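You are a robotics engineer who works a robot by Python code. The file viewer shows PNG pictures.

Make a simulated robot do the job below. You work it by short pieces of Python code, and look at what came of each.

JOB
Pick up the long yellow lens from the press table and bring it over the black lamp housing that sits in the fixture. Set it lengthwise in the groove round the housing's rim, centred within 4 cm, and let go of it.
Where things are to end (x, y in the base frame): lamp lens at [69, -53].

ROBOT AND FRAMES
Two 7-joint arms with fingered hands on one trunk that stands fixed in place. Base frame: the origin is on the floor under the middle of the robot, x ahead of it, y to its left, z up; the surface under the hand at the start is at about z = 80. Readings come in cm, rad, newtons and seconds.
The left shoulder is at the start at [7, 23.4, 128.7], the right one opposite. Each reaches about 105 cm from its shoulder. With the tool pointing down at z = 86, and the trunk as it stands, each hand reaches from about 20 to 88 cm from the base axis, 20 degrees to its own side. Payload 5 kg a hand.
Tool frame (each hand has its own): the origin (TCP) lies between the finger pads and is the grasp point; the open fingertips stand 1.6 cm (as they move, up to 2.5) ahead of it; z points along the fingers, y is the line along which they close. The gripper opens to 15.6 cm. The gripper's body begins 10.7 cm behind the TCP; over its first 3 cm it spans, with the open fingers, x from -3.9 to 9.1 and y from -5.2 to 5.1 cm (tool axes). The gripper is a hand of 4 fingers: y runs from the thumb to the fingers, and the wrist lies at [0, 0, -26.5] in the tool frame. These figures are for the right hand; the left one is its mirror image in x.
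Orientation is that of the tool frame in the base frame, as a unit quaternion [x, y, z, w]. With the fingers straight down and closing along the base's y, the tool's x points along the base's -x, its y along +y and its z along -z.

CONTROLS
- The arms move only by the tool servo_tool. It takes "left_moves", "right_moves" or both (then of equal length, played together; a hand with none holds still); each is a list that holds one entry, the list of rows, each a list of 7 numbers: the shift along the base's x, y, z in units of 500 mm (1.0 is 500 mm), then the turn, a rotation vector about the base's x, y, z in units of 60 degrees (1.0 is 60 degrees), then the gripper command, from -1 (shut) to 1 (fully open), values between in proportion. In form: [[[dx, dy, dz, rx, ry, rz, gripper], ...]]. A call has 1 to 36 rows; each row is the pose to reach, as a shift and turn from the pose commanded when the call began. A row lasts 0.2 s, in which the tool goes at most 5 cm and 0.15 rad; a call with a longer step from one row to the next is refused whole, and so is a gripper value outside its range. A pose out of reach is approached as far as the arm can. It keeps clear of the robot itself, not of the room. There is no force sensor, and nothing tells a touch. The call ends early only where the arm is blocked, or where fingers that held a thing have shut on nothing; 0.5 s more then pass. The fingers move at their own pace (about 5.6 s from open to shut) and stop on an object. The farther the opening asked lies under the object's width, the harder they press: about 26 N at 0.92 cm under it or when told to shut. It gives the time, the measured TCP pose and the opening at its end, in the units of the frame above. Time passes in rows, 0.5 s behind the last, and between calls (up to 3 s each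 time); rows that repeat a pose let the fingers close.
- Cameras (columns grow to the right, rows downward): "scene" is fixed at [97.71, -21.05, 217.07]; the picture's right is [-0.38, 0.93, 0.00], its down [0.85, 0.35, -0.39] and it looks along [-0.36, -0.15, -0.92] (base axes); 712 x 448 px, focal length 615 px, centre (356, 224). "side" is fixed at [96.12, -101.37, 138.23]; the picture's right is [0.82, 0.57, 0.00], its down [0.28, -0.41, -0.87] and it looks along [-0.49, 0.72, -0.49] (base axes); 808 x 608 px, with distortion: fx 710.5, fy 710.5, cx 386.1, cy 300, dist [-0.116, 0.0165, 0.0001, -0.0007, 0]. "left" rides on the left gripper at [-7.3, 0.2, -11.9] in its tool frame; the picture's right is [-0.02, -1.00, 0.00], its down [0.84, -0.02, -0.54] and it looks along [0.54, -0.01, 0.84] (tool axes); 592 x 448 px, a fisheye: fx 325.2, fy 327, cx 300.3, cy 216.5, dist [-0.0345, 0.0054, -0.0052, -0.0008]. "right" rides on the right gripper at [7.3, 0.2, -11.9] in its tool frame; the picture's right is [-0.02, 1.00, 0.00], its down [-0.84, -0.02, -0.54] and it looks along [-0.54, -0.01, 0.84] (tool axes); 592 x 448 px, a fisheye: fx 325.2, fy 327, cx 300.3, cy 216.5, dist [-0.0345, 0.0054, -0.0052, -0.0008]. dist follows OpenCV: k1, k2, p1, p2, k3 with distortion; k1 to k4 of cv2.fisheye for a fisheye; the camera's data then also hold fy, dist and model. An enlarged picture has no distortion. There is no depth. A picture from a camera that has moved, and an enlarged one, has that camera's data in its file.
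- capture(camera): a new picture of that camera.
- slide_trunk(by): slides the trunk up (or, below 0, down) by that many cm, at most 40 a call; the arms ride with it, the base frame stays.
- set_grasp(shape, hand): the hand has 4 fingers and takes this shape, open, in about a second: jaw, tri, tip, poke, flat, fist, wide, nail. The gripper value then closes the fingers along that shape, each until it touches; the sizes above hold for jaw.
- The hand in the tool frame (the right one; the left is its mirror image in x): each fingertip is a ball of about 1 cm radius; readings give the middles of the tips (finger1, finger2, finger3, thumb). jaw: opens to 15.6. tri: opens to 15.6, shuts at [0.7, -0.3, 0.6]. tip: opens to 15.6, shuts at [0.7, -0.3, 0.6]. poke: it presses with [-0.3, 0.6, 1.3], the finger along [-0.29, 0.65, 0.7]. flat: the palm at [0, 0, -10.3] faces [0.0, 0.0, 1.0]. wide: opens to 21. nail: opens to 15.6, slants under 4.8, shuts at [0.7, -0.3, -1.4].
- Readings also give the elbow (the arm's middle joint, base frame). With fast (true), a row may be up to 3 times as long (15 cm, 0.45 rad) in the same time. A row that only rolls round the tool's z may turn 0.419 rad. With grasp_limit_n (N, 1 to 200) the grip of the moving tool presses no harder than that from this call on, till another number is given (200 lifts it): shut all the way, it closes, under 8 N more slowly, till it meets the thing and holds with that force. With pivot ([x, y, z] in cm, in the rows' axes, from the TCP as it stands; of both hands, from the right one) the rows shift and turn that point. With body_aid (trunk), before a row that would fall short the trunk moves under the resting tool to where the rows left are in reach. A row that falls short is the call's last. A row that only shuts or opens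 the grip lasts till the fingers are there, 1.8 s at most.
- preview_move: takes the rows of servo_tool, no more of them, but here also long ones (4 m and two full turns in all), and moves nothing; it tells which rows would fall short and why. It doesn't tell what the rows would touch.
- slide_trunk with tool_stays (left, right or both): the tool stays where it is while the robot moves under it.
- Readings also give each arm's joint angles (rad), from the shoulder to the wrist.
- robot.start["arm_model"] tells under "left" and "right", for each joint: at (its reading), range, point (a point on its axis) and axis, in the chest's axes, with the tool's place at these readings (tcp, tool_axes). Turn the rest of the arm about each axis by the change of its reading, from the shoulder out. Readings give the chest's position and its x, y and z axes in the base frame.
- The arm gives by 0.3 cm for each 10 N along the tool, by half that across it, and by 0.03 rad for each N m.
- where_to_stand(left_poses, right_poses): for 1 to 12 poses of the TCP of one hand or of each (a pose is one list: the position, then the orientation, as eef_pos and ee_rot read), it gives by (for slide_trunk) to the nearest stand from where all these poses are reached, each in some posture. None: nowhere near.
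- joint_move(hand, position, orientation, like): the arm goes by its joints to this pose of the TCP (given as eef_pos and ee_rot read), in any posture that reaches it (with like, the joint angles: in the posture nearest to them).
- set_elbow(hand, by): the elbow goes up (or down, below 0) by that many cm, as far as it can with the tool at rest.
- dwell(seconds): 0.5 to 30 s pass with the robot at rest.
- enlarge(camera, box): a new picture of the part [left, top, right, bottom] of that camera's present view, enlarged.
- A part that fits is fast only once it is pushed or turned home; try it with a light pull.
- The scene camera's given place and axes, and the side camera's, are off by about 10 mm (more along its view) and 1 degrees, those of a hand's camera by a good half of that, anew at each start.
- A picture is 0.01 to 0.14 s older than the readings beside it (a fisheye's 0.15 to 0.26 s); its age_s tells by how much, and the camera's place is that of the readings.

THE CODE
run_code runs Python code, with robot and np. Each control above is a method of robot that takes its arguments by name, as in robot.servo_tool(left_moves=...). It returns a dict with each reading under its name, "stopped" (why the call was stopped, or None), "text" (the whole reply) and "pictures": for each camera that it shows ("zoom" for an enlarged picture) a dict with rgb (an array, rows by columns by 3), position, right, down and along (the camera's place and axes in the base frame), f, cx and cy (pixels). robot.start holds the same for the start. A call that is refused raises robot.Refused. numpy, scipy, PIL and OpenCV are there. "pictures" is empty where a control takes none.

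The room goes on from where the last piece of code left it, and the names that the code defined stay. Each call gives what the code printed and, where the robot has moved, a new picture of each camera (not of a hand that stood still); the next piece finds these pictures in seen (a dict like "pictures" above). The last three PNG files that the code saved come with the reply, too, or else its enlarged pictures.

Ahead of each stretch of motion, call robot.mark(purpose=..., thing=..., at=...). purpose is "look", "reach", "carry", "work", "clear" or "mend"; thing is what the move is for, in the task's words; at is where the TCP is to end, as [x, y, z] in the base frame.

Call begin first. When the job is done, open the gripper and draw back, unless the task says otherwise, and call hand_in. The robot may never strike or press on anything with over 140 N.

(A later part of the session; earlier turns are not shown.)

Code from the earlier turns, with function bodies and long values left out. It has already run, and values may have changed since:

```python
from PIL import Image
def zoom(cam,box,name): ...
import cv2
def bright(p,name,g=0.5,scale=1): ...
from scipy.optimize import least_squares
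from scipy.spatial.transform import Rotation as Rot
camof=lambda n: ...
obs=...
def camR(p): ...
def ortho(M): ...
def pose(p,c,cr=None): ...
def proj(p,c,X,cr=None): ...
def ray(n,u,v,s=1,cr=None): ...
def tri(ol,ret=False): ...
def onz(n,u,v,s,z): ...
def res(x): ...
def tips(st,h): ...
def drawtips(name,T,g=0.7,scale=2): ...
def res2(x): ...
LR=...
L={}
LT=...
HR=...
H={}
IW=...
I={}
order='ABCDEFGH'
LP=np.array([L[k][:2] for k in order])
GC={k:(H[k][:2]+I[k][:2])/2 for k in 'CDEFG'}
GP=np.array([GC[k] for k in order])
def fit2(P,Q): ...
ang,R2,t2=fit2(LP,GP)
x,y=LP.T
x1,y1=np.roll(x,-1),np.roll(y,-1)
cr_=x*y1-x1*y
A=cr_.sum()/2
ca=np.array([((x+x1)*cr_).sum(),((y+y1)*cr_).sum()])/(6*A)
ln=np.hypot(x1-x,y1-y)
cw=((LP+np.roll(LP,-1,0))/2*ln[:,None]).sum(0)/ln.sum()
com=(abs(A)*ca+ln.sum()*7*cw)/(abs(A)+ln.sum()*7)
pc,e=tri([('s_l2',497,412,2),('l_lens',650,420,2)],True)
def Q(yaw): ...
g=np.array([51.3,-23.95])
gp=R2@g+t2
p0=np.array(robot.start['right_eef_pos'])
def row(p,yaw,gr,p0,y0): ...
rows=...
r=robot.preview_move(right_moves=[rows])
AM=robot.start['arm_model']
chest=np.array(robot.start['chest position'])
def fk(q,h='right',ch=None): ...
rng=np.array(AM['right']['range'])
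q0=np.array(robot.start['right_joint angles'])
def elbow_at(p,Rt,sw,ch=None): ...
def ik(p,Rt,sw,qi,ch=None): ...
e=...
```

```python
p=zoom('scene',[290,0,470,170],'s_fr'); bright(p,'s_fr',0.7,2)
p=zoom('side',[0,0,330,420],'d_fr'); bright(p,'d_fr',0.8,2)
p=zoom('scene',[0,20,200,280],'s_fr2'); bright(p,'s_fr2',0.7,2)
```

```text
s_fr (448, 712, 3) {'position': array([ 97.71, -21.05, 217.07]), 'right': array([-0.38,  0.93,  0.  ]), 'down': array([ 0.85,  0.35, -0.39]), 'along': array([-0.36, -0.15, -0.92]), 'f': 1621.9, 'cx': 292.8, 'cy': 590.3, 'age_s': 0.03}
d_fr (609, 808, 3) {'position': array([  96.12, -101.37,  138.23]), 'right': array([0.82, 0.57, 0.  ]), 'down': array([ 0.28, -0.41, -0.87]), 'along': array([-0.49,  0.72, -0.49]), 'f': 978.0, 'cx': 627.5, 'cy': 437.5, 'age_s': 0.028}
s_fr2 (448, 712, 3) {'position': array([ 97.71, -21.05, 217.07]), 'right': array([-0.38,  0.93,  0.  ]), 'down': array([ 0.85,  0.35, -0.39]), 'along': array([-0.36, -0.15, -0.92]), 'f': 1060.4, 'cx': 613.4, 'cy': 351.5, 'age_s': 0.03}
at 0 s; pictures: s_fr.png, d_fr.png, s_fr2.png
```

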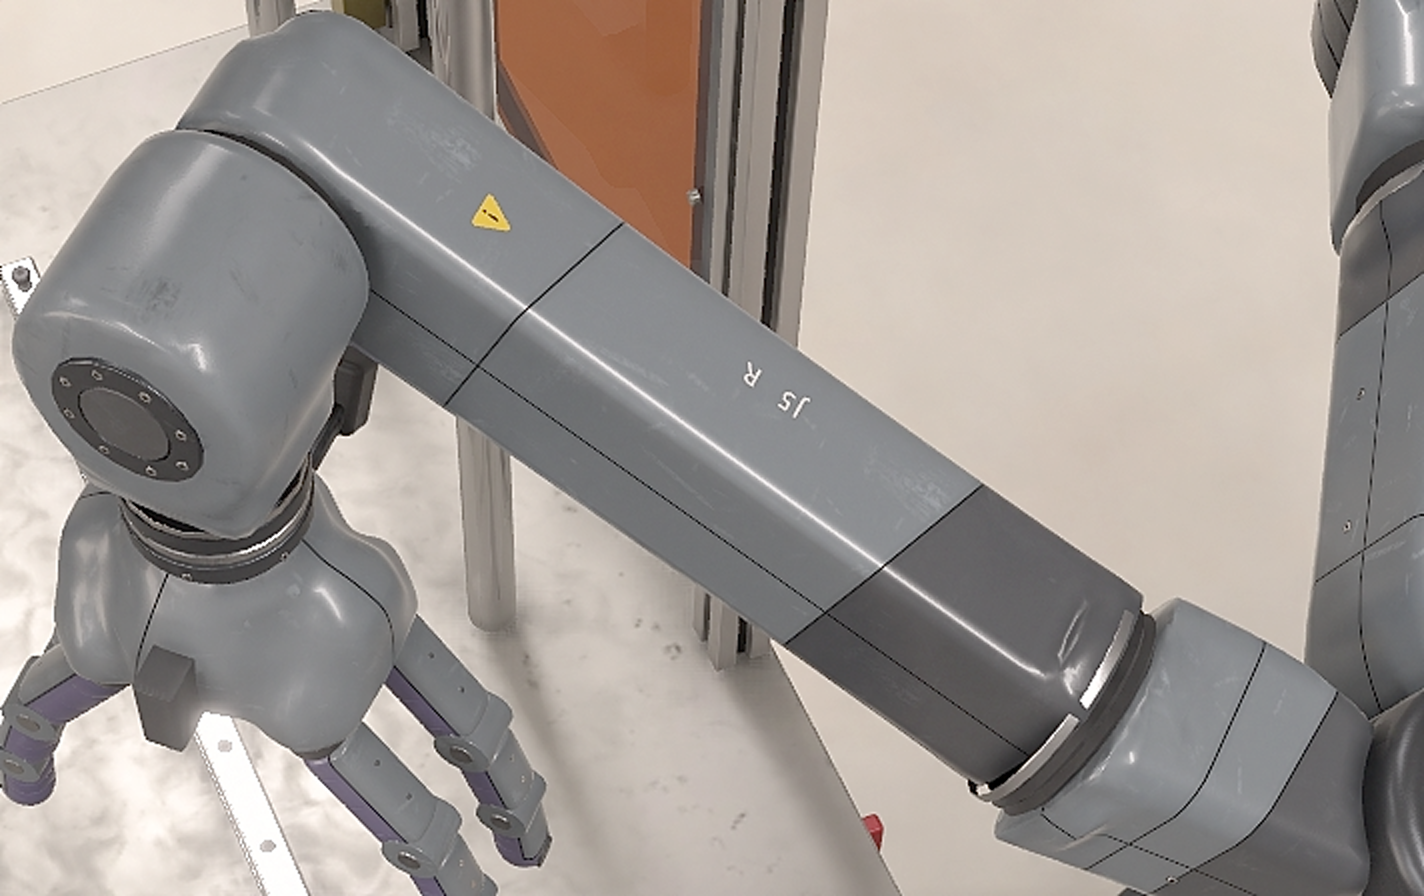

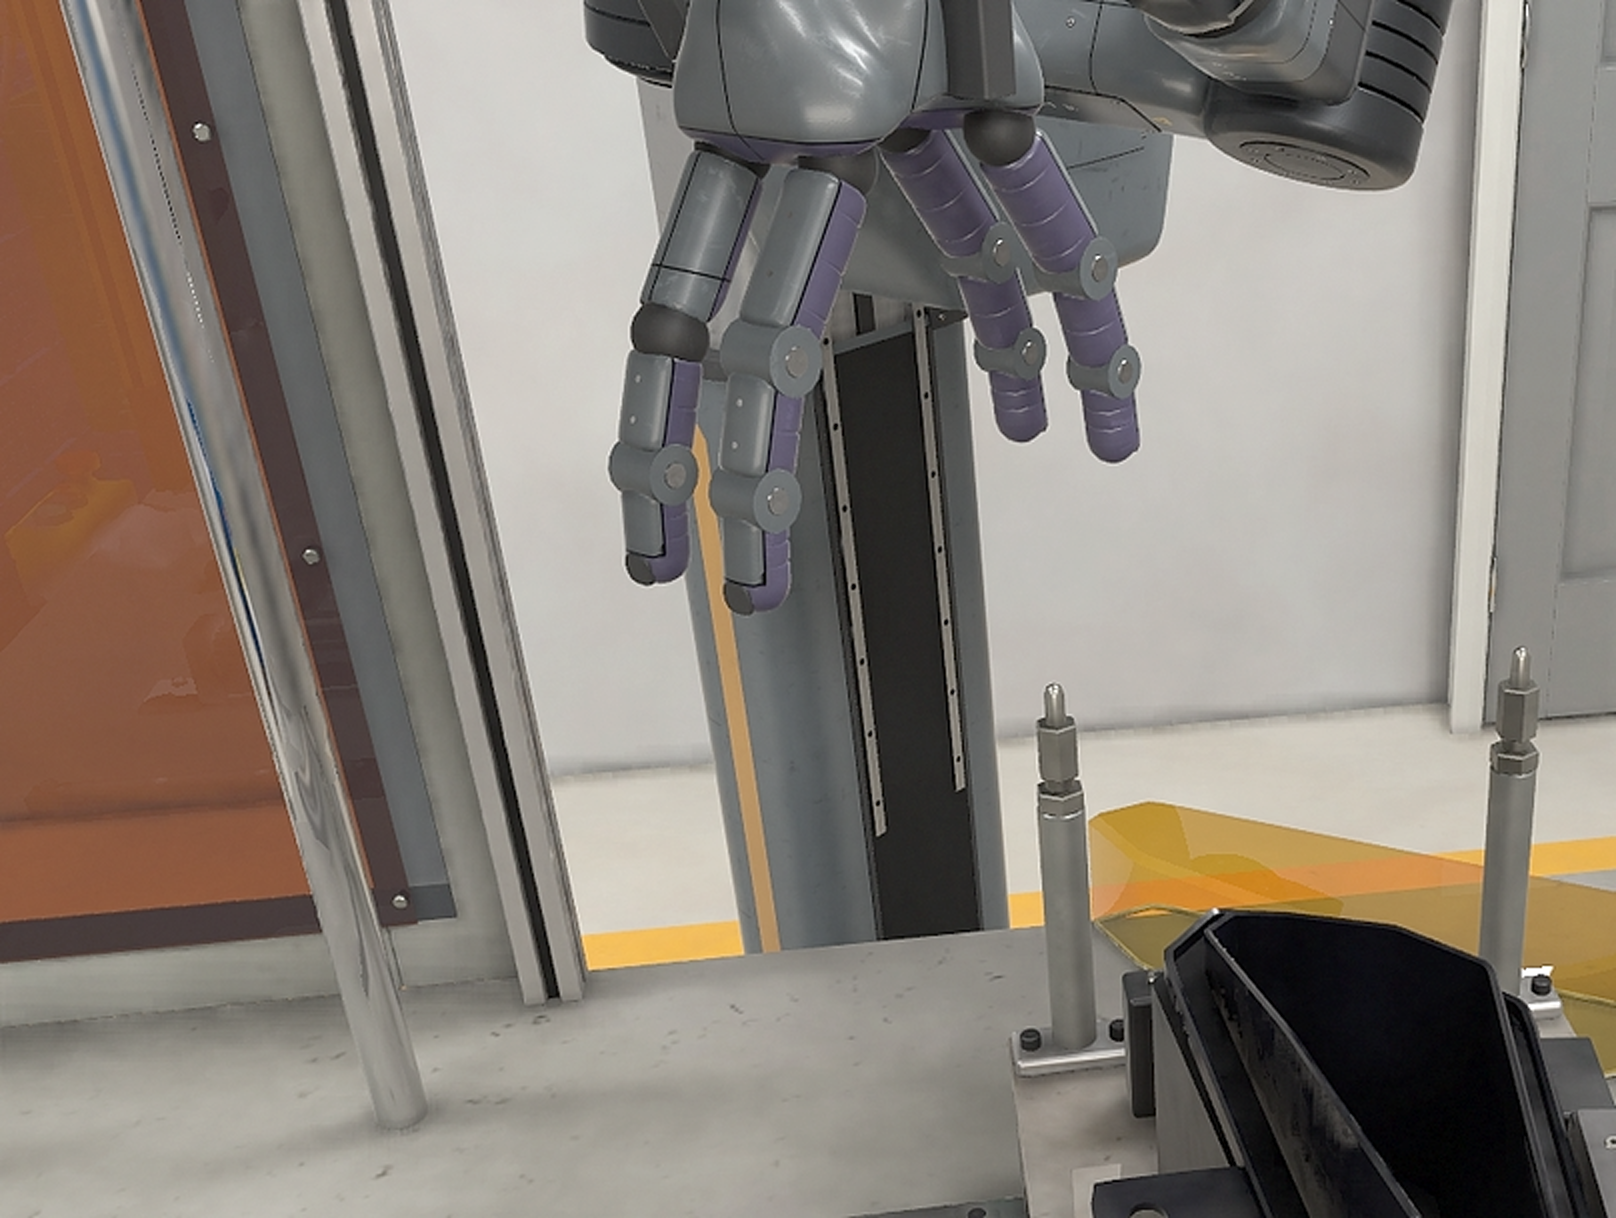

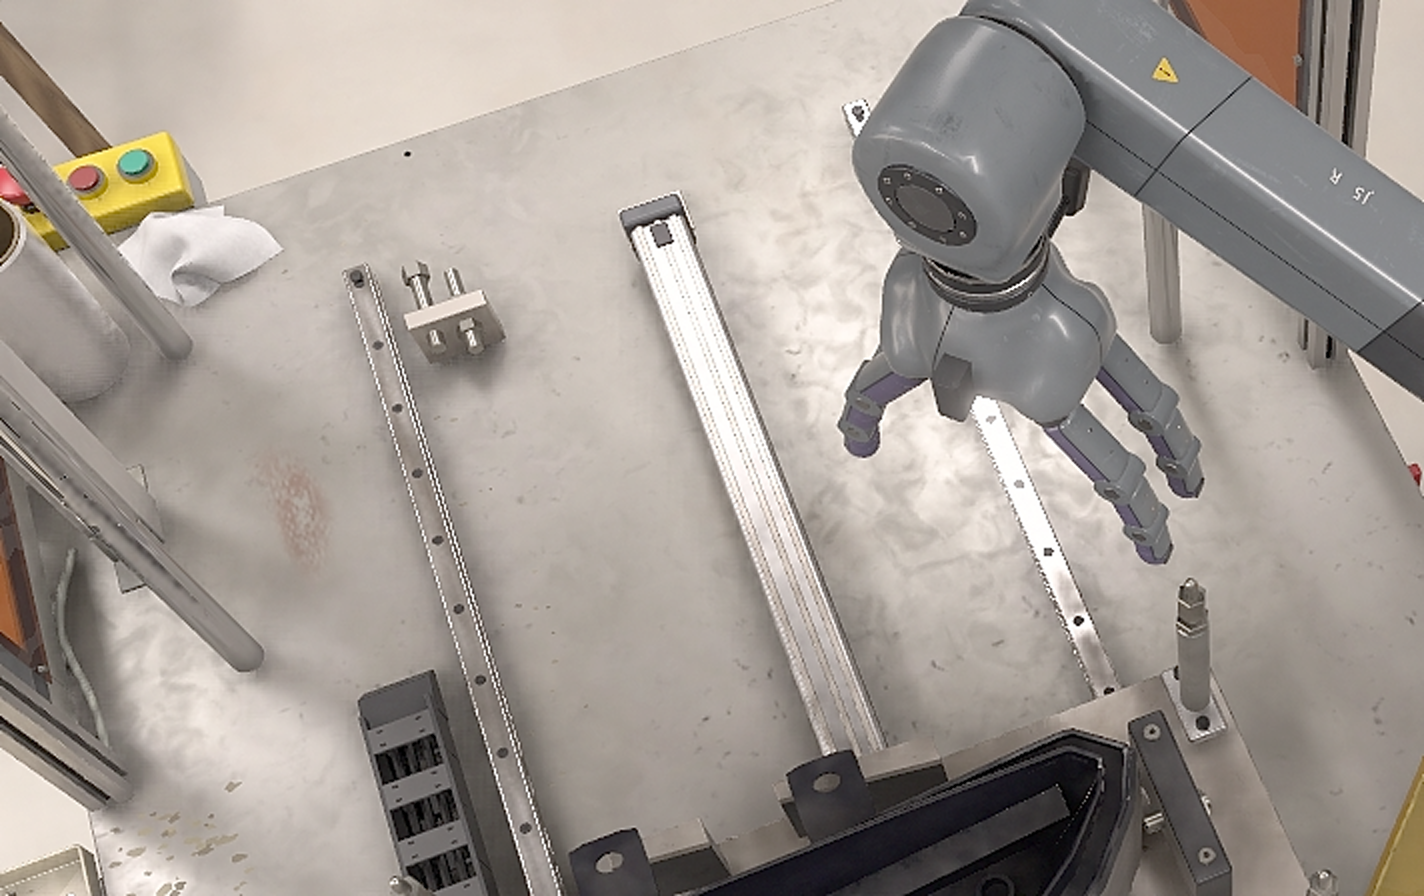

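```python
print('col',onz('s_fr',492,612,2,80.1),onz('d_fr',402,1115,2,80.1))
print('frame',onz('s_fr',716,668,2,80.1),onz('s_fr',768,655,2,80.1),onz('s_fr',697,635,2,80.1),onz('d_fr',585,998,2,80.1),onz('d_fr',526,1004,2,80.1))
print('other col',onz('s_fr2',247,655,2,80.1),onz('s_fr2',130,795,2,80.1))
def wrap(q): return (q+np.pi)%(2*np.pi)-np.pi
def feas(p,Rt,ch,step=10):
    out=[];q=np.array([0.8,0.1,0,2,0,2,1.0])
    qz=ik(np.array(p),Rt,180,q,ch)[0]
    for sgn in (-1,1):
        q=qz
        for d in range(0 if sgn<0 else step,171,step):
            q,e,E=ik(np.array(p),Rt,180+sgn*d,q,ch);w=wrap(q)
            if e<0.1 and ((w>rng[:,0])&(w<rng[:,1])).all(): out.append((180+sgn*d,E,w))
    return sorted(out,key=lambda a:a[0])
for dz in (0,10,18,25):
    ch=chest+[0,0,dz];print('trunk',dz)
    for nm,p,yaw in [('start',p0,0),('mid',[50,-40,110],3),('pre',[*g,100],5.4),('grasp',[*g,84.8],5.4),('lift',[*g,112],5.4),('over',[*gp,112],132.7),('place',[*gp,102],132.7)]:
        o=feas(p,Q(yaw),ch)
        print(' ',nm,[a[0] for a in o])
        oo=[a for a in o if a[0]<=180]
        if oo: print('      lowest outward elbow',oo[-1][1],oo[-1][2])
```

```text
col [ 16.77 -59.22  80.1 ] [ 16.59 -59.19  80.1 ]
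frame [ 15.61 -47.68  80.1 ] [ 13.93 -45.57  80.1 ] [ 14.17 -49.25  80.1 ] [ 15.62 -47.3   80.1 ] [ 13.47 -49.45  80.1 ]
other col [  66.47 -109.34   80.1 ] [  78.66 -111.02   80.1 ]
trunk 0
  start [260, 310, 320, 330, 340, 350]
  mid [90, 100, 110, 330, 340, 350]
      lowest outward elbow [ 14.36 -57.17 121.18] [ 0.47  1.3  -0.15  1.87 -1.72  1.95  1.88]
  pre [70, 80, 90, 100, 110, 120]
      lowest outward elbow [ 20.89 -51.29 111.91] [ 0.57  0.96 -0.58  2.28  1.22 -1.95 -0.69]
  grasp [60, 70, 80, 90, 100, 110, 120, 130, 140, 150]
      lowest outward elbow [ 13.21 -38.92  97.46] [ 0.1   0.49 -0.36  2.11  0.54 -1.97 -1.08]
  lift [60, 70, 80, 90, 100, 110]
      lowest outward elbow [ 24.28 -53.38 121.42] [ 1.05  1.08 -0.76  2.25  1.6  -1.98 -0.58]
  over [60, 70, 80, 90, 100, 110, 120, 130, 240, 250, 260, 270, 280, 290, 300, 310, 320]
      lowest outward elbow [ 30.09 -49.31 122.  ] [ 1.19  0.88 -0.69  1.22  1.11 -2.01  2.52]
  place [50, 60, 70, 80, 90, 100, 110, 120, 130, 140, 150, 210, 220, 230, 240, 250, 260, 270, 280, 290, 300, 310, 320]
      lowest outward elbow [ 30.54 -44.79 113.21] [ 0.88  0.68 -0.29  1.22  0.72 -2.    2.39]
trunk 10
  start [100, 110, 250, 290, 300, 310, 320, 330]
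      lowest outward elbow [  7.64 -57.78 130.39] [-0.28  1.3   0.52  2.05  1.44 -1.89 -1.21]
  mid [90, 100, 110, 120]
      lowest outward elbow [ 11.61 -54.36 122.16] [ 0.08  1.07  0.02  2.22  1.22 -1.94 -1.02]
  pre [70, 80, 90, 100, 110, 120, 130, 140]
      lowest outward elbow [ 16.   -43.74 111.13] [ 0.21  0.65 -0.41  2.19  0.76 -2.   -0.93]
  grasp [60, 70, 80, 90, 100, 110, 120, 130, 140, 150, 160, 170, 180, 190, 200]
      lowest outward elbow [  9.11 -23.49 103.34] [-0.03  0.01 -0.15  1.87  0.01 -1.84 -1.51]
  lift [70, 80, 90, 100, 110, 120]
      lowest outward elbow [ 21.58 -51.31 122.55] [ 0.61  0.96 -0.57  2.28  1.27 -1.98 -0.67]
  over [50, 60, 70, 80, 90, 100, 110, 120, 130, 140, 150, 210, 220, 230, 240, 250, 260, 270, 280, 290, 300, 310, 320]
      lowest outward elbow [ 30.54 -44.79 123.21] [ 0.88  0.68 -0.29  1.22  0.72 -2.    2.39]
  place [50, 60, 70, 80, 90, 100, 110, 120, 130, 140, 150, 160, 170, 180, 190, 200, 210, 220, 230, 240, 250, 260, 270, 280, 290, 300, 310, 320]
      lowest outward elbow [ 32.51 -35.92 117.62] [ 0.78  0.35  0.11  1.08  0.17 -1.91  2.12]
trunk 18
  start [100, 110, 120, 240, 250, 290, 300, 310, 320, 330]
      lowest outward elbow [  7.37 -54.97 130.68] [-0.17  1.08  0.34  2.05  1.19 -1.9  -1.29]
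  mid [90, 100, 110, 120, 130]
      lowest outward elbow [  9.87 -50.01 123.5 ] [-0.02  0.86 -0.01  2.17  0.94 -1.93 -1.15]
  pre [60, 70, 80, 90, 100, 110, 120, 130, 140, 150, 160, 170, 190, 200]
      lowest outward elbow [ 11.1  -28.77 111.92] [ 0.03  0.17 -0.22  2.02  0.19 -2.   -1.36]
  grasp [60, 70, 80, 90, 100, 110, 120, 130, 140, 150, 160, 170, 180, 190, 200]
      lowest outward elbow [  8.37 -23.48 111.3 ] [-0.05  0.01 -0.15  1.7   0.01 -1.65 -1.52]
  lift [70, 80, 90, 100, 110, 120, 130]
      lowest outward elbow [ 18.29 -47.88 123.74] [ 0.34  0.81 -0.48  2.24  0.97 -1.97 -0.8 ]
  over [50, 60, 70, 80, 90, 100, 110, 120, 130, 140, 150, 160, 170, 180, 190, 200, 210, 220, 230, 240, 250, 260, 270, 280, 290, 300, 310, 320]
      lowest outward elbow [ 32.87 -36.1  126.18] [ 0.8   0.36  0.11  1.09  0.17 -1.94  2.12]
  place [40, 50, 60, 70, 80, 90, 100, 110, 120, 130, 140, 150, 160, 170, 180, 190, 200, 210, 220, 230, 240, 250, 260, 270, 280, 290, 300, 310]
      lowest outward elbow [ 31.45 -35.41 124.12] [ 0.73  0.34  0.11  0.98  0.17 -1.75  2.12]
trunk 25
  start [90, 100, 110, 120, 130, 140, 220, 230, 240, 280, 290, 300, 310, 320, 330]
      lowest outward elbow [  8.79 -47.58 127.87] [-0.05  0.73  0.27  1.98  0.81 -2.   -1.48]
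  mid [80, 90, 100, 110, 120, 130, 140, 150, 210]
      lowest outward elbow [  9.06 -40.44 122.7 ] [-0.04  0.5   0.03  2.06  0.55 -1.97 -1.4 ]
  pre [60, 70, 80, 90, 100, 110, 120, 130, 140, 150, 160, 170, 180, 190, 200]
      lowest outward elbow [  9.14 -23.49 118.34] [-0.03  0.01 -0.15  1.87  0.01 -1.84 -1.51]
  grasp [50, 60, 70, 80, 90, 100, 110, 120, 130, 140, 150, 160, 170, 180, 190, 200, 210]
      lowest outward elbow [  8.95 -23.49 118.33] [-0.04  0.01 -0.15  1.52  0.01 -1.48 -1.51]
  lift [70, 80, 90, 100, 110, 120, 130, 140]
      lowest outward elbow [ 14.91 -43.53 125.64] [ 0.17  0.65 -0.43  2.16  0.71 -1.94 -0.95]
  over [40, 50, 60, 70, 80, 90, 100, 110, 120, 130, 140, 150, 160, 170, 180, 190, 200, 210, 220, 230, 240, 250, 260, 270, 280, 290, 300, 310]
      lowest outward elbow [ 31.76 -35.56 131.54] [ 0.75  0.34  0.12  1.02  0.17 -1.81  2.12]
  place [30, 40, 50, 60, 70, 80, 90, 100, 110, 120, 130, 140, 150, 160, 170, 180, 190, 200, 210, 220, 230, 240, 250, 260, 270, 280, 290, 300, 310]
      lowest outward elbow [ 31.3  -35.35 130.92] [ 0.72  0.34  0.07  0.83  0.2  -1.59  2.12]
at 0 s; pictures: none, as the robot has not moved
```

```python
p=zoom('left',[375,130,445,240],'l_ref')
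a=p['rgb'].astype(np.uint8);lab=cv2.cvtColor(a,cv2.COLOR_RGB2LAB);lab[...,0]=cv2.createCLAHE(4,(4,4)).apply(lab[...,0])
Image.fromarray(cv2.resize(cv2.cvtColor(lab,cv2.COLOR_LAB2RGB),None,fx=2,fy=2)).save('l_ref.png')
Image.fromarray(cv2.resize(robot.start['pictures']['left']['rgb'],None,fx=2.5,fy=2.5,interpolation=cv2.INTER_CUBIC)).save('l_full.png')
Image.fromarray(cv2.resize(robot.start['pictures']['right']['rgb'],None,fx=2.5,fy=2.5,interpolation=cv2.INTER_CUBIC)).save('r_full.png')
```

```text
l_ref (592, 592, 3) {'position': array([ 68.63,  -5.26, 134.89]), 'right': array([ 0.02, -1.  , -0.  ]), 'down': array([-0.84, -0.02,  0.54]), 'along': array([-0.54, -0.01, -0.84]), 'f': 1592.6, 'cx': -285.2, 'cy': 468.0, 'age_s': 0.216}
at 0 s; pictures: l_ref.png, l_full.png, r_full.png
```

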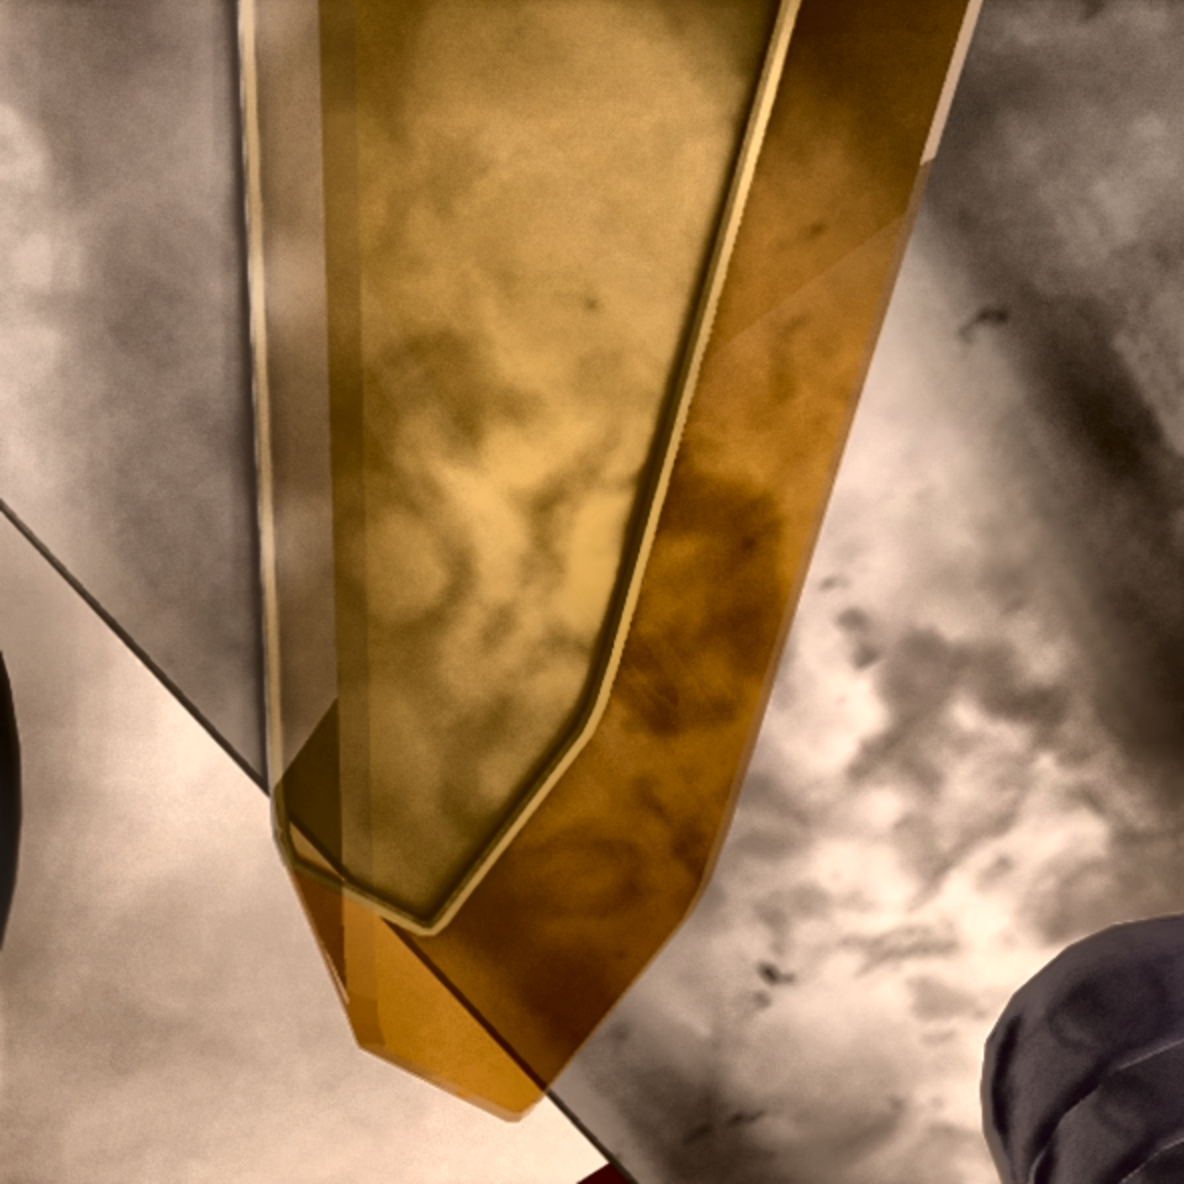

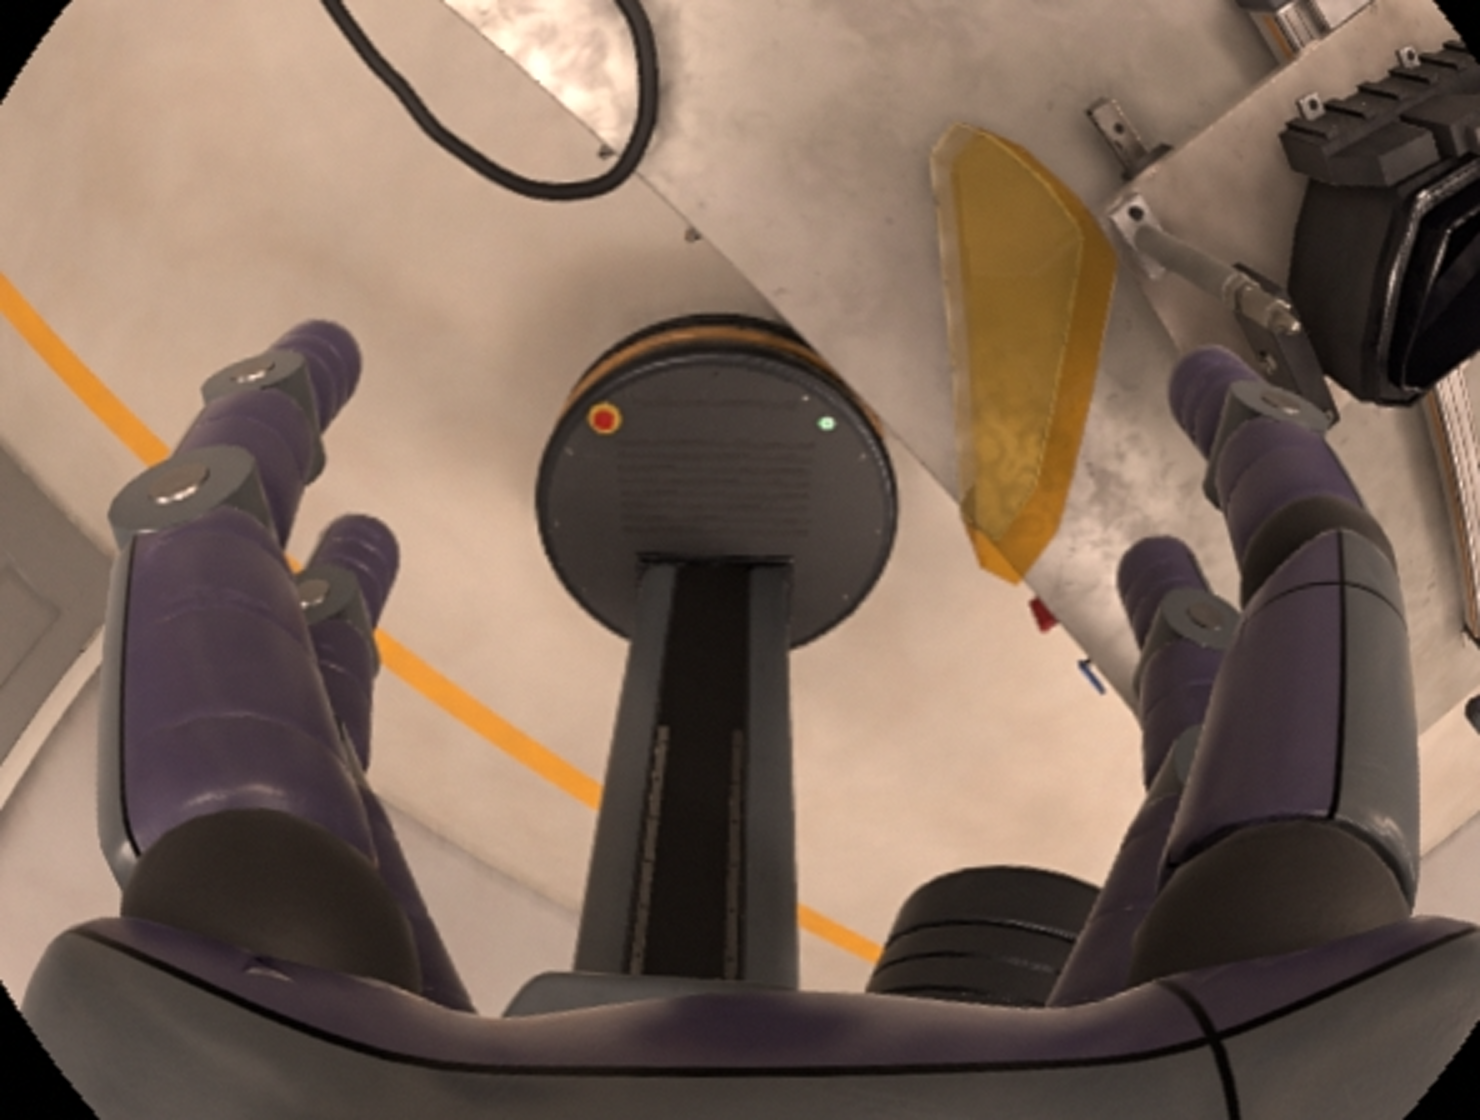

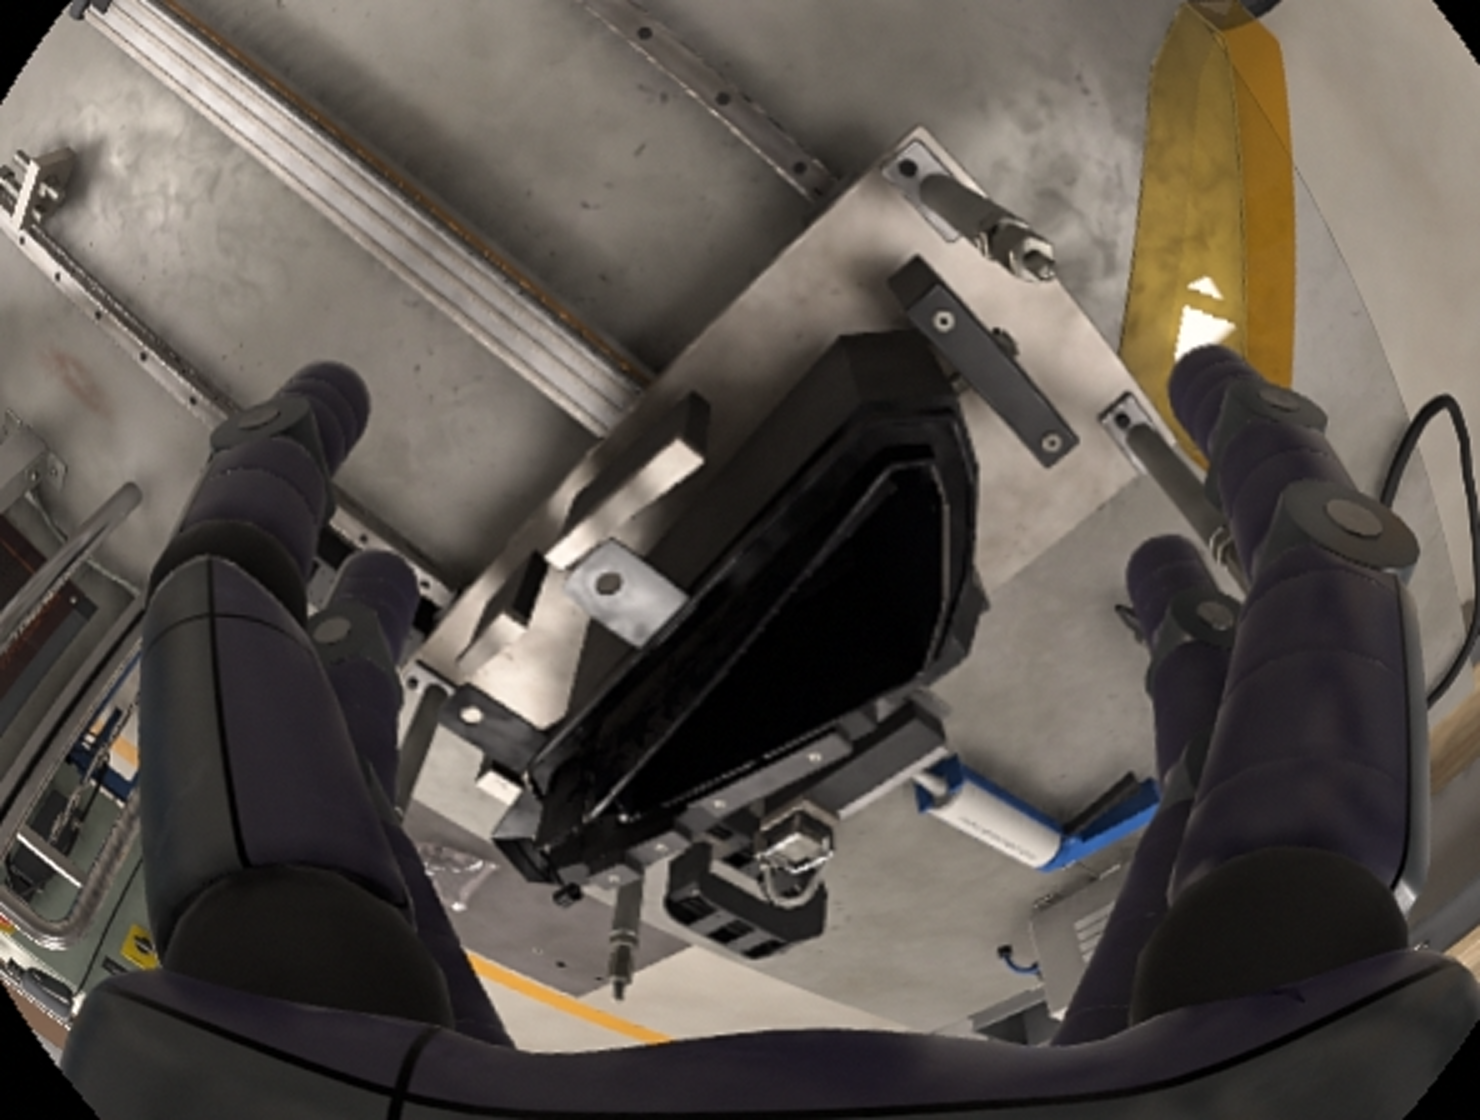

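```python
from scipy.optimize import lsq_linear
from scipy.interpolate import PchipInterpolator, CubicSpline
def jac(q,ch):
    t,R,_=fk(q,ch=ch);J=np.zeros((6,7))
    for i in range(7):
        d=q.copy();d[i]+=1e-5;t1,R1,_=fk(d,ch=ch)
        J[:3,i]=(t1-t)/1e-5/100;J[3:,i]=Rot.from_matrix(R1@R.T).as_rotvec()/1e-5*0.4
    return t,R,J
def step(q,p,Rt,ch):
    for _ in range(4):
        t,R,J=jac(q,ch);e=np.r_[(p-t)/100,0.4*Rot.from_matrix(Rt.as_matrix()@R.T).as_rotvec()]
        s=lsq_linear(np.vstack([J,0.005*np.eye(7)]),np.r_[e,np.zeros(7)],bounds=(rng[:,0]-q-1e-6,rng[:,1]-q+1e-6))
        q=q+s.x
    return q,np.linalg.norm(fk(q,ch=ch)[0]-p)
def QT(yaw,pitch): return Rot.from_euler('y',-pitch,degrees=True)*Q(yaw)   # pitch>0: fingers lean forward
q=q0.copy()
for dz in np.linspace(0,25,11):
    ch=chest+[0,0,dz];q,e=step(q,p0,Q(0),ch);print(dz,q,fk(q,ch=ch)[2][3],round(e,2))
qup=q.copy()
def simpath(q,W,ch):
    for w in W:
        q,e=step(q,w[:3],QT(w[3],w[4]),ch);print(w,q,fk(q,ch=ch)[2][3],round(e,2))
    return q
def spline(ts,K,n):
    s=np.linspace(0,1,n+1)[1:];s=0.35*s+0.65*(3*s**2-2*s**3)
    return PchipInterpolator(np.array(ts)/ts[-1],np.array(K,float))(s)
W1=spline([0,1,2,2.8],[[*p0,0,0],[50.3,-39,113.5,2.5,0],[51.1,-26.5,106,5,0],[*g,96,5.4,0]],16)
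q=simpath(qup,W1,ch)
q=simpath(q,[np.array([*g,z,5.4,0]) for z in (92,88,84.8)],ch)
W2=spline([0,1,2,3,4,5],[[*g,84.8,5.4,0],[51.3,-22.5,98,5.4,0],[55,-22.5,109,20,0],[61,-31,112.5,62,0],[67,-45,112.5,105,0],[*gp,111,132.6,0]],26)
q=simpath(q,W2,ch)
```

```text
0.0 [ 1.43 -0.34  1.1   1.99  1.52  2.01 -0.06] [ 40.95 -14.44 125.35] 0.0
2.5 [ 1.4  -0.36  1.14  2.01  1.56  1.98 -0.05] [ 40.67 -13.91 126.65] 0.0
5.0 [ 1.37 -0.37  1.17  2.03  1.6   1.94 -0.04] [ 40.36 -13.43 128.01] 0.0
7.5 [ 1.34 -0.39  1.2   2.04  1.64  1.91 -0.03] [ 40.02 -12.99 129.41] 0.0
10.0 [ 1.31 -0.4   1.24  2.05  1.69  1.88 -0.02] [ 39.66 -12.62 130.8 ] 0.0
12.5 [ 1.24 -0.4   1.25  2.06  1.76  1.87 -0.01] [ 39.11 -12.61 131.28] 0.0
15.0 [ 1.18 -0.4   1.26  2.06  1.82  1.87  0.01] [ 38.45 -12.62 131.83] 0.0
17.5 [ 1.13 -0.4   1.27  2.05  1.89  1.85  0.03] [ 37.72 -12.63 132.52] 0.0
20.0 [ 1.07 -0.4   1.28  2.04  1.95  1.84  0.05] [ 36.94 -12.64 133.37] 0.0
22.5 [ 1.02 -0.4   1.29  2.03  2.01  1.82  0.07] [ 36.15 -12.66 134.39] 0.0
25.0 [ 0.98 -0.4   1.31  2.01  2.06  1.79  0.09] [ 35.37 -12.68 135.58] 0.0
[ 48.98 -51.96 116.76   0.2    0.  ] [ 0.88 -0.4   1.23  2.02  2.14  1.86  0.14] [ 33.6  -12.72 133.03] 0.0
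[ 49.19 -50.2  116.51   0.5    0.  ] [ 0.78 -0.4   1.13  2.04  2.22  1.91  0.2 ] [ 31.49 -12.62 130.59] 0.0
[ 49.44 -48.   116.1    0.88   0.  ] [ 0.67 -0.4   1.04  2.06  2.3   1.97  0.28] [ 29.1  -12.5  128.34] 0.0
[ 49.71 -45.46 115.51   1.32   0.  ] [ 0.57 -0.4   0.95  2.07  2.38  2.    0.36] [ 26.59 -12.33 126.41] 0.0
[ 49.98 -42.68 114.72   1.82   0.  ] [ 0.48 -0.4   0.86  2.08  2.45  2.01  0.45] [ 24.17 -12.03 124.94] 0.54
[ 50.24 -39.76 113.76   2.36   0.  ] [ 0.38 -0.4   0.77  2.09  2.53  2.01  0.54] [ 21.49 -11.84 123.56] 0.81
[ 50.47 -36.62 112.61   2.96   0.  ] [ 0.29 -0.4   0.68  2.1   2.59  2.01  0.64] [ 18.95 -11.63 122.54] 0.71
[ 50.69 -33.16 111.1    3.66   0.  ] [ 0.21 -0.4   0.58  2.1   2.64  2.01  0.73] [ 16.69 -11.4  121.85] 0.25
[ 50.89 -29.94 109.3    4.33   0.  ] [ 0.15 -0.4   0.5   2.09  2.68  1.99  0.82] [ 14.73 -11.3  121.35] 0.0
[ 51.03 -27.49 107.33   4.82   0.  ] [ 0.1  -0.4   0.44  2.06  2.71  1.95  0.88] [ 13.19 -11.12 121.09] 0.0
[ 51.13 -26.15 105.3    5.06   0.  ] [ 0.07 -0.4   0.42  2.03  2.73  1.9   0.92] [ 12.2  -11.01 120.96] 0.0
[ 51.2  -25.23 103.11   5.2    0.  ] [ 0.04 -0.4   0.41  1.99  2.74  1.85  0.94] [ 11.44 -10.97 120.86] 0.0
[ 51.25 -24.56 100.9    5.31   0.  ] [ 0.03 -0.4   0.4   1.95  2.75  1.8   0.96] [ 10.86 -10.95 120.8 ] 0.0
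[ 51.28 -24.16  98.87   5.37   0.  ] [ 0.01 -0.4   0.4   1.92  2.76  1.75  0.98] [ 10.49 -10.95 120.75] 0.0
[ 51.3  -23.99  97.19   5.39   0.  ] [ 0.01 -0.4   0.41  1.88  2.77  1.71  0.98] [ 10.29 -10.97 120.73] 0.0
[ 51.3  -23.95  96.     5.4    0.  ] [ 0.01 -0.4   0.42  1.86  2.77  1.69  0.99] [ 10.2  -11.04 120.69] 0.0
[ 51.3  -23.95  92.     5.4    0.  ] [ 0.   -0.39  0.44  1.77  2.79  1.59  1.  ] [ 10.1  -11.43 120.54] 0.0
[ 51.3  -23.95  88.     5.4    0.  ] [ 0.01 -0.37  0.47  1.66  2.8   1.5   1.01] [ 10.31 -12.   120.36] 0.0
[ 51.3  -23.95  84.8    5.4    0.  ] [ 0.02 -0.36  0.49  1.58  2.81  1.43  1.02] [ 10.7  -12.59 120.2 ] 0.0
[ 51.3  -23.77  85.96   5.4    0.  ] [ 0.02 -0.37  0.48  1.61  2.81  1.46  1.02] [ 10.51 -12.28 120.28] 0.0
[ 51.3  -23.54  87.47   5.4    0.  ] [ 0.01 -0.38  0.46  1.65  2.8   1.49  1.01] [ 10.3  -11.89 120.39] 0.0
[ 51.3  -23.27  89.29   5.4    0.  ] [ 0.   -0.39  0.45  1.7   2.79  1.53  1.01] [ 10.11 -11.47 120.52] 0.0
[ 51.3  -22.99  91.37   5.4    0.  ] [-0.   -0.4   0.43  1.75  2.78  1.58  1.01] [  9.97 -11.04 120.67] 0.0
[ 51.3  -22.73  93.66   5.4    0.  ] [-0.01 -0.4   0.41  1.81  2.78  1.63  1.01] [  9.83 -10.96 120.69] 0.0
[ 51.3  -22.55  96.09   5.4    0.  ] [-0.01 -0.4   0.38  1.86  2.77  1.69  1.02] [  9.83 -10.89 120.71] 0.0
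[ 51.32 -22.5   98.62   5.46   0.  ] [-0.   -0.4   0.36  1.91  2.76  1.75  1.01] [ 10.03 -10.85 120.75] 0.0
[ 51.73 -22.5  101.45   6.89   0.  ] [ 0.02 -0.39  0.35  1.95  2.75  1.81  0.99] [ 10.77 -11.03 120.76] 0.0
[ 52.6  -22.5  104.39  10.06   0.  ] [ 0.06 -0.37  0.33  1.97  2.75  1.88  0.94] [ 12.11 -11.63 120.72] 0.0
[ 53.76 -22.5  107.05  14.58   0.  ] [ 0.11 -0.34  0.31  1.97  2.75  1.95  0.88] [ 13.8  -12.52 120.71] 0.0
[ 54.97 -22.5  108.96  19.86   0.  ] [ 0.16 -0.31  0.3   1.96  2.76  2.    0.8 ] [ 15.42 -13.53 120.77] 0.0
[ 56.27 -23.3  110.27  27.45   0.  ] [ 0.22 -0.35  0.34  1.94  2.7   2.01  0.62] [ 17.32 -12.52 121.64] 0.0
[ 57.82 -25.43 111.41  38.4    0.  ] [ 0.3  -0.37  0.41  1.91  2.64  2.    0.35] [ 19.71 -11.94 122.73] 0.0
[ 59.46 -28.24 112.21  50.69   0.  ] [ 0.38 -0.35  0.48  1.86  2.62  2.    0.08] [ 22.08 -12.83 123.49] 0.0
[ 61.04 -31.07 112.5   62.28   0.  ] [ 0.44 -0.29  0.52  1.79  2.64  2.   -0.14] [ 23.97 -14.92 123.83] 0.0
[ 62.63 -34.22 112.5   73.32   0.  ] [ 0.48 -0.2   0.54  1.7   2.7   2.   -0.32] [ 25.5  -18.13 124.  ] 0.0
[ 64.23 -37.87 112.5   84.41   0.  ] [ 0.52 -0.1   0.55  1.6   2.77  1.99 -0.51] [ 26.98 -21.62 124.55] 0.0
[ 65.66 -41.43 112.5   94.62   0.  ] [ 0.57 -0.01  0.56  1.5   2.82  1.97 -0.69] [ 28.25 -24.88 125.44] 0.0
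[ 66.79 -44.41 112.5  103.24   0.  ] [ 0.61  0.07  0.56  1.4   2.86  1.95 -0.84] [ 29.21 -27.49 126.45] 0.0
[ 67.6  -46.7  112.45 110.16   0.  ] [ 0.65  0.1   0.58  1.33  2.86  1.92 -0.98] [ 30.1  -28.89 127.46] 0.0
[ 68.29 -48.67 112.26 116.14   0.  ] [ 0.68  0.14  0.59  1.26  2.86  1.89 -1.1 ] [ 30.81 -30.14 128.4 ] 0.0
[ 68.86 -50.33 111.99 121.17   0.  ] [ 0.71  0.17  0.6   1.19  2.86  1.86 -1.2 ] [ 31.37 -31.23 129.26] 0.0
[ 69.29 -51.69 111.7  125.28   0.  ] [ 0.73  0.2   0.61  1.14  2.86  1.84 -1.28] [ 31.79 -32.15 130.01] 0.0
[ 69.6  -52.77 111.42 128.51   0.  ] [ 0.75  0.22  0.62  1.09  2.86  1.82 -1.34] [ 32.09 -32.89 130.62] 0.0
[ 69.81 -53.57 111.18 130.92   0.  ] [ 0.77  0.23  0.62  1.05  2.86  1.8  -1.39] [ 32.3  -33.46 131.09] 0.0
[ 69.93 -54.14 111.   132.6    0.  ] [ 0.78  0.25  0.63  1.03  2.86  1.79 -1.42] [ 32.43 -33.85 131.43] 0.0
at 0 s; pictures: none, as the robot has not moved
```

```python
def mkrows(W,pc,Rc,gr,off=(0,0,0)):
    rows=[];gr=np.broadcast_to(gr,len(W))
    for w,g_ in zip(W,gr):
        Rt=QW(w)
        rows.append([*map(float,(np.array(w[:3])+off-pc)/50),*map(float,np.degrees((Rt*Rc.inv()).as_rotvec())/60),float(g_)])
    return rows
def QW(w):
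    R=QT(w[3],w[4] if len(w)>4 else 0)
    if len(w)>5: R=Rot.from_euler('x',w[5],degrees=True)*R
    return R
for dz in (10,15,20,25):
    W=[[*p0,0,0],[50.3,-39,113.5,2.5,0],[51.1,-26.5,106,5,0],[*g,96,5.4,0],[*g,84.8,5.4,0],[51.3,-23.5,98,5.4,0],[55,-23.5,109,20,0],[61,-31,112,62,0],[67,-45,112,105,0],[*gp,111,132.6,0],[*gp,102,132.6,0]]
    r=robot.preview_move(right_moves=[mkrows(W,p0,Q(0),.7,(0,0,-dz))]);print(dz,r['text'])
print({k:v for k,v in r.items() if k!='pictures'})
```

```text
10 right hand would fall short: row 2, 3, 4, 5, 6, 7, 8, 9 (row 2: the arm would meet the robot's body; short by 14.4 cm and 0.052 rad; another posture of the arm reaches the last pose; with body_aid the robot looks for a place from which the rows are in reach)
right fingertips at the last pose, as now bent (base frame): [[64.9, -61.6, 91.4], [61.9, -58.4, 91.4], [74.7, -46.6, 91.4], [77.7, -49.8, 91.4]]
15 right hand would fall short: row 2, 3, 4, 5, 6, 7, 8, 9 (row 2: the arm would meet the robot's body; short by 14.8 cm and 0.052 rad; another posture of the arm reaches the last pose; with body_aid the robot looks for a place from which the rows are in reach)
right fingertips at the last pose, as now bent (base frame): [[64.9, -61.6, 86.4], [61.9, -58.4, 86.4], [74.7, -46.6, 86.4], [77.7, -49.8, 86.4]]
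20 right hand would fall short: row 2, 3, 4, 5, 6, 7, 8, 9 (row 2: the arm would meet the robot's body; short by 14.7 cm and 0.052 rad; another posture of the arm reaches the last pose; with body_aid the robot looks for a place from which the rows are in reach)
right fingertips at the last pose, as now bent (base frame): [[64.9, -61.6, 81.4], [61.9, -58.4, 81.4], [74.7, -46.6, 81.4], [77.7, -49.8, 81.4]]
25 right hand would fall short: row 2, 3, 4, 5, 6, 7, 8, 9 (row 2: the arm would meet the robot's body; short by 14.5 cm and 0.052 rad; another posture of the arm reaches the last pose; with body_aid the robot looks for a place from which the rows are in reach)
right fingertips at the last pose, as now bent (base frame): [[64.9, -61.6, 76.4], [61.9, -58.4, 76.4], [74.7, -46.6, 76.4], [77.7, -49.8, 76.4]]
{'stopped': None, 'text': "right hand would fall short: row 2, 3, 4, 5, 6, 7, 8, 9 (row 2: the arm would meet the robot's body; short by 14.5 cm and 0.052 rad; another posture of the arm reaches the last pose; with body_aid the robot looks for a place from which the rows are in reach)\nright fingertips at the last pose, as now bent (base frame): [[64.9, -61.6, 76.4], [61.9, -58.4, 76.4], [74.7, -46.6, 76.4], [77.7, -49.8, 76.4]]", 'right hand would fall short': "row 2, 3, 4, 5, 6, 7, 8, 9 (row 2: the arm would meet the robot's body; short by 14.5 cm and 0.052 rad; another posture of the arm reaches the last pose; with body_aid the robot looks for a place from which the rows are in reach)", 'right fingertips at the last pose, as now bent (base frame)': [[64.9, -61.6, 76.4], [61.9, -58.4, 76.4], [74.7, -46.6, 76.4], [77.7, -49.8, 76.4]]}
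at 0 s; pictures: scene, side
```

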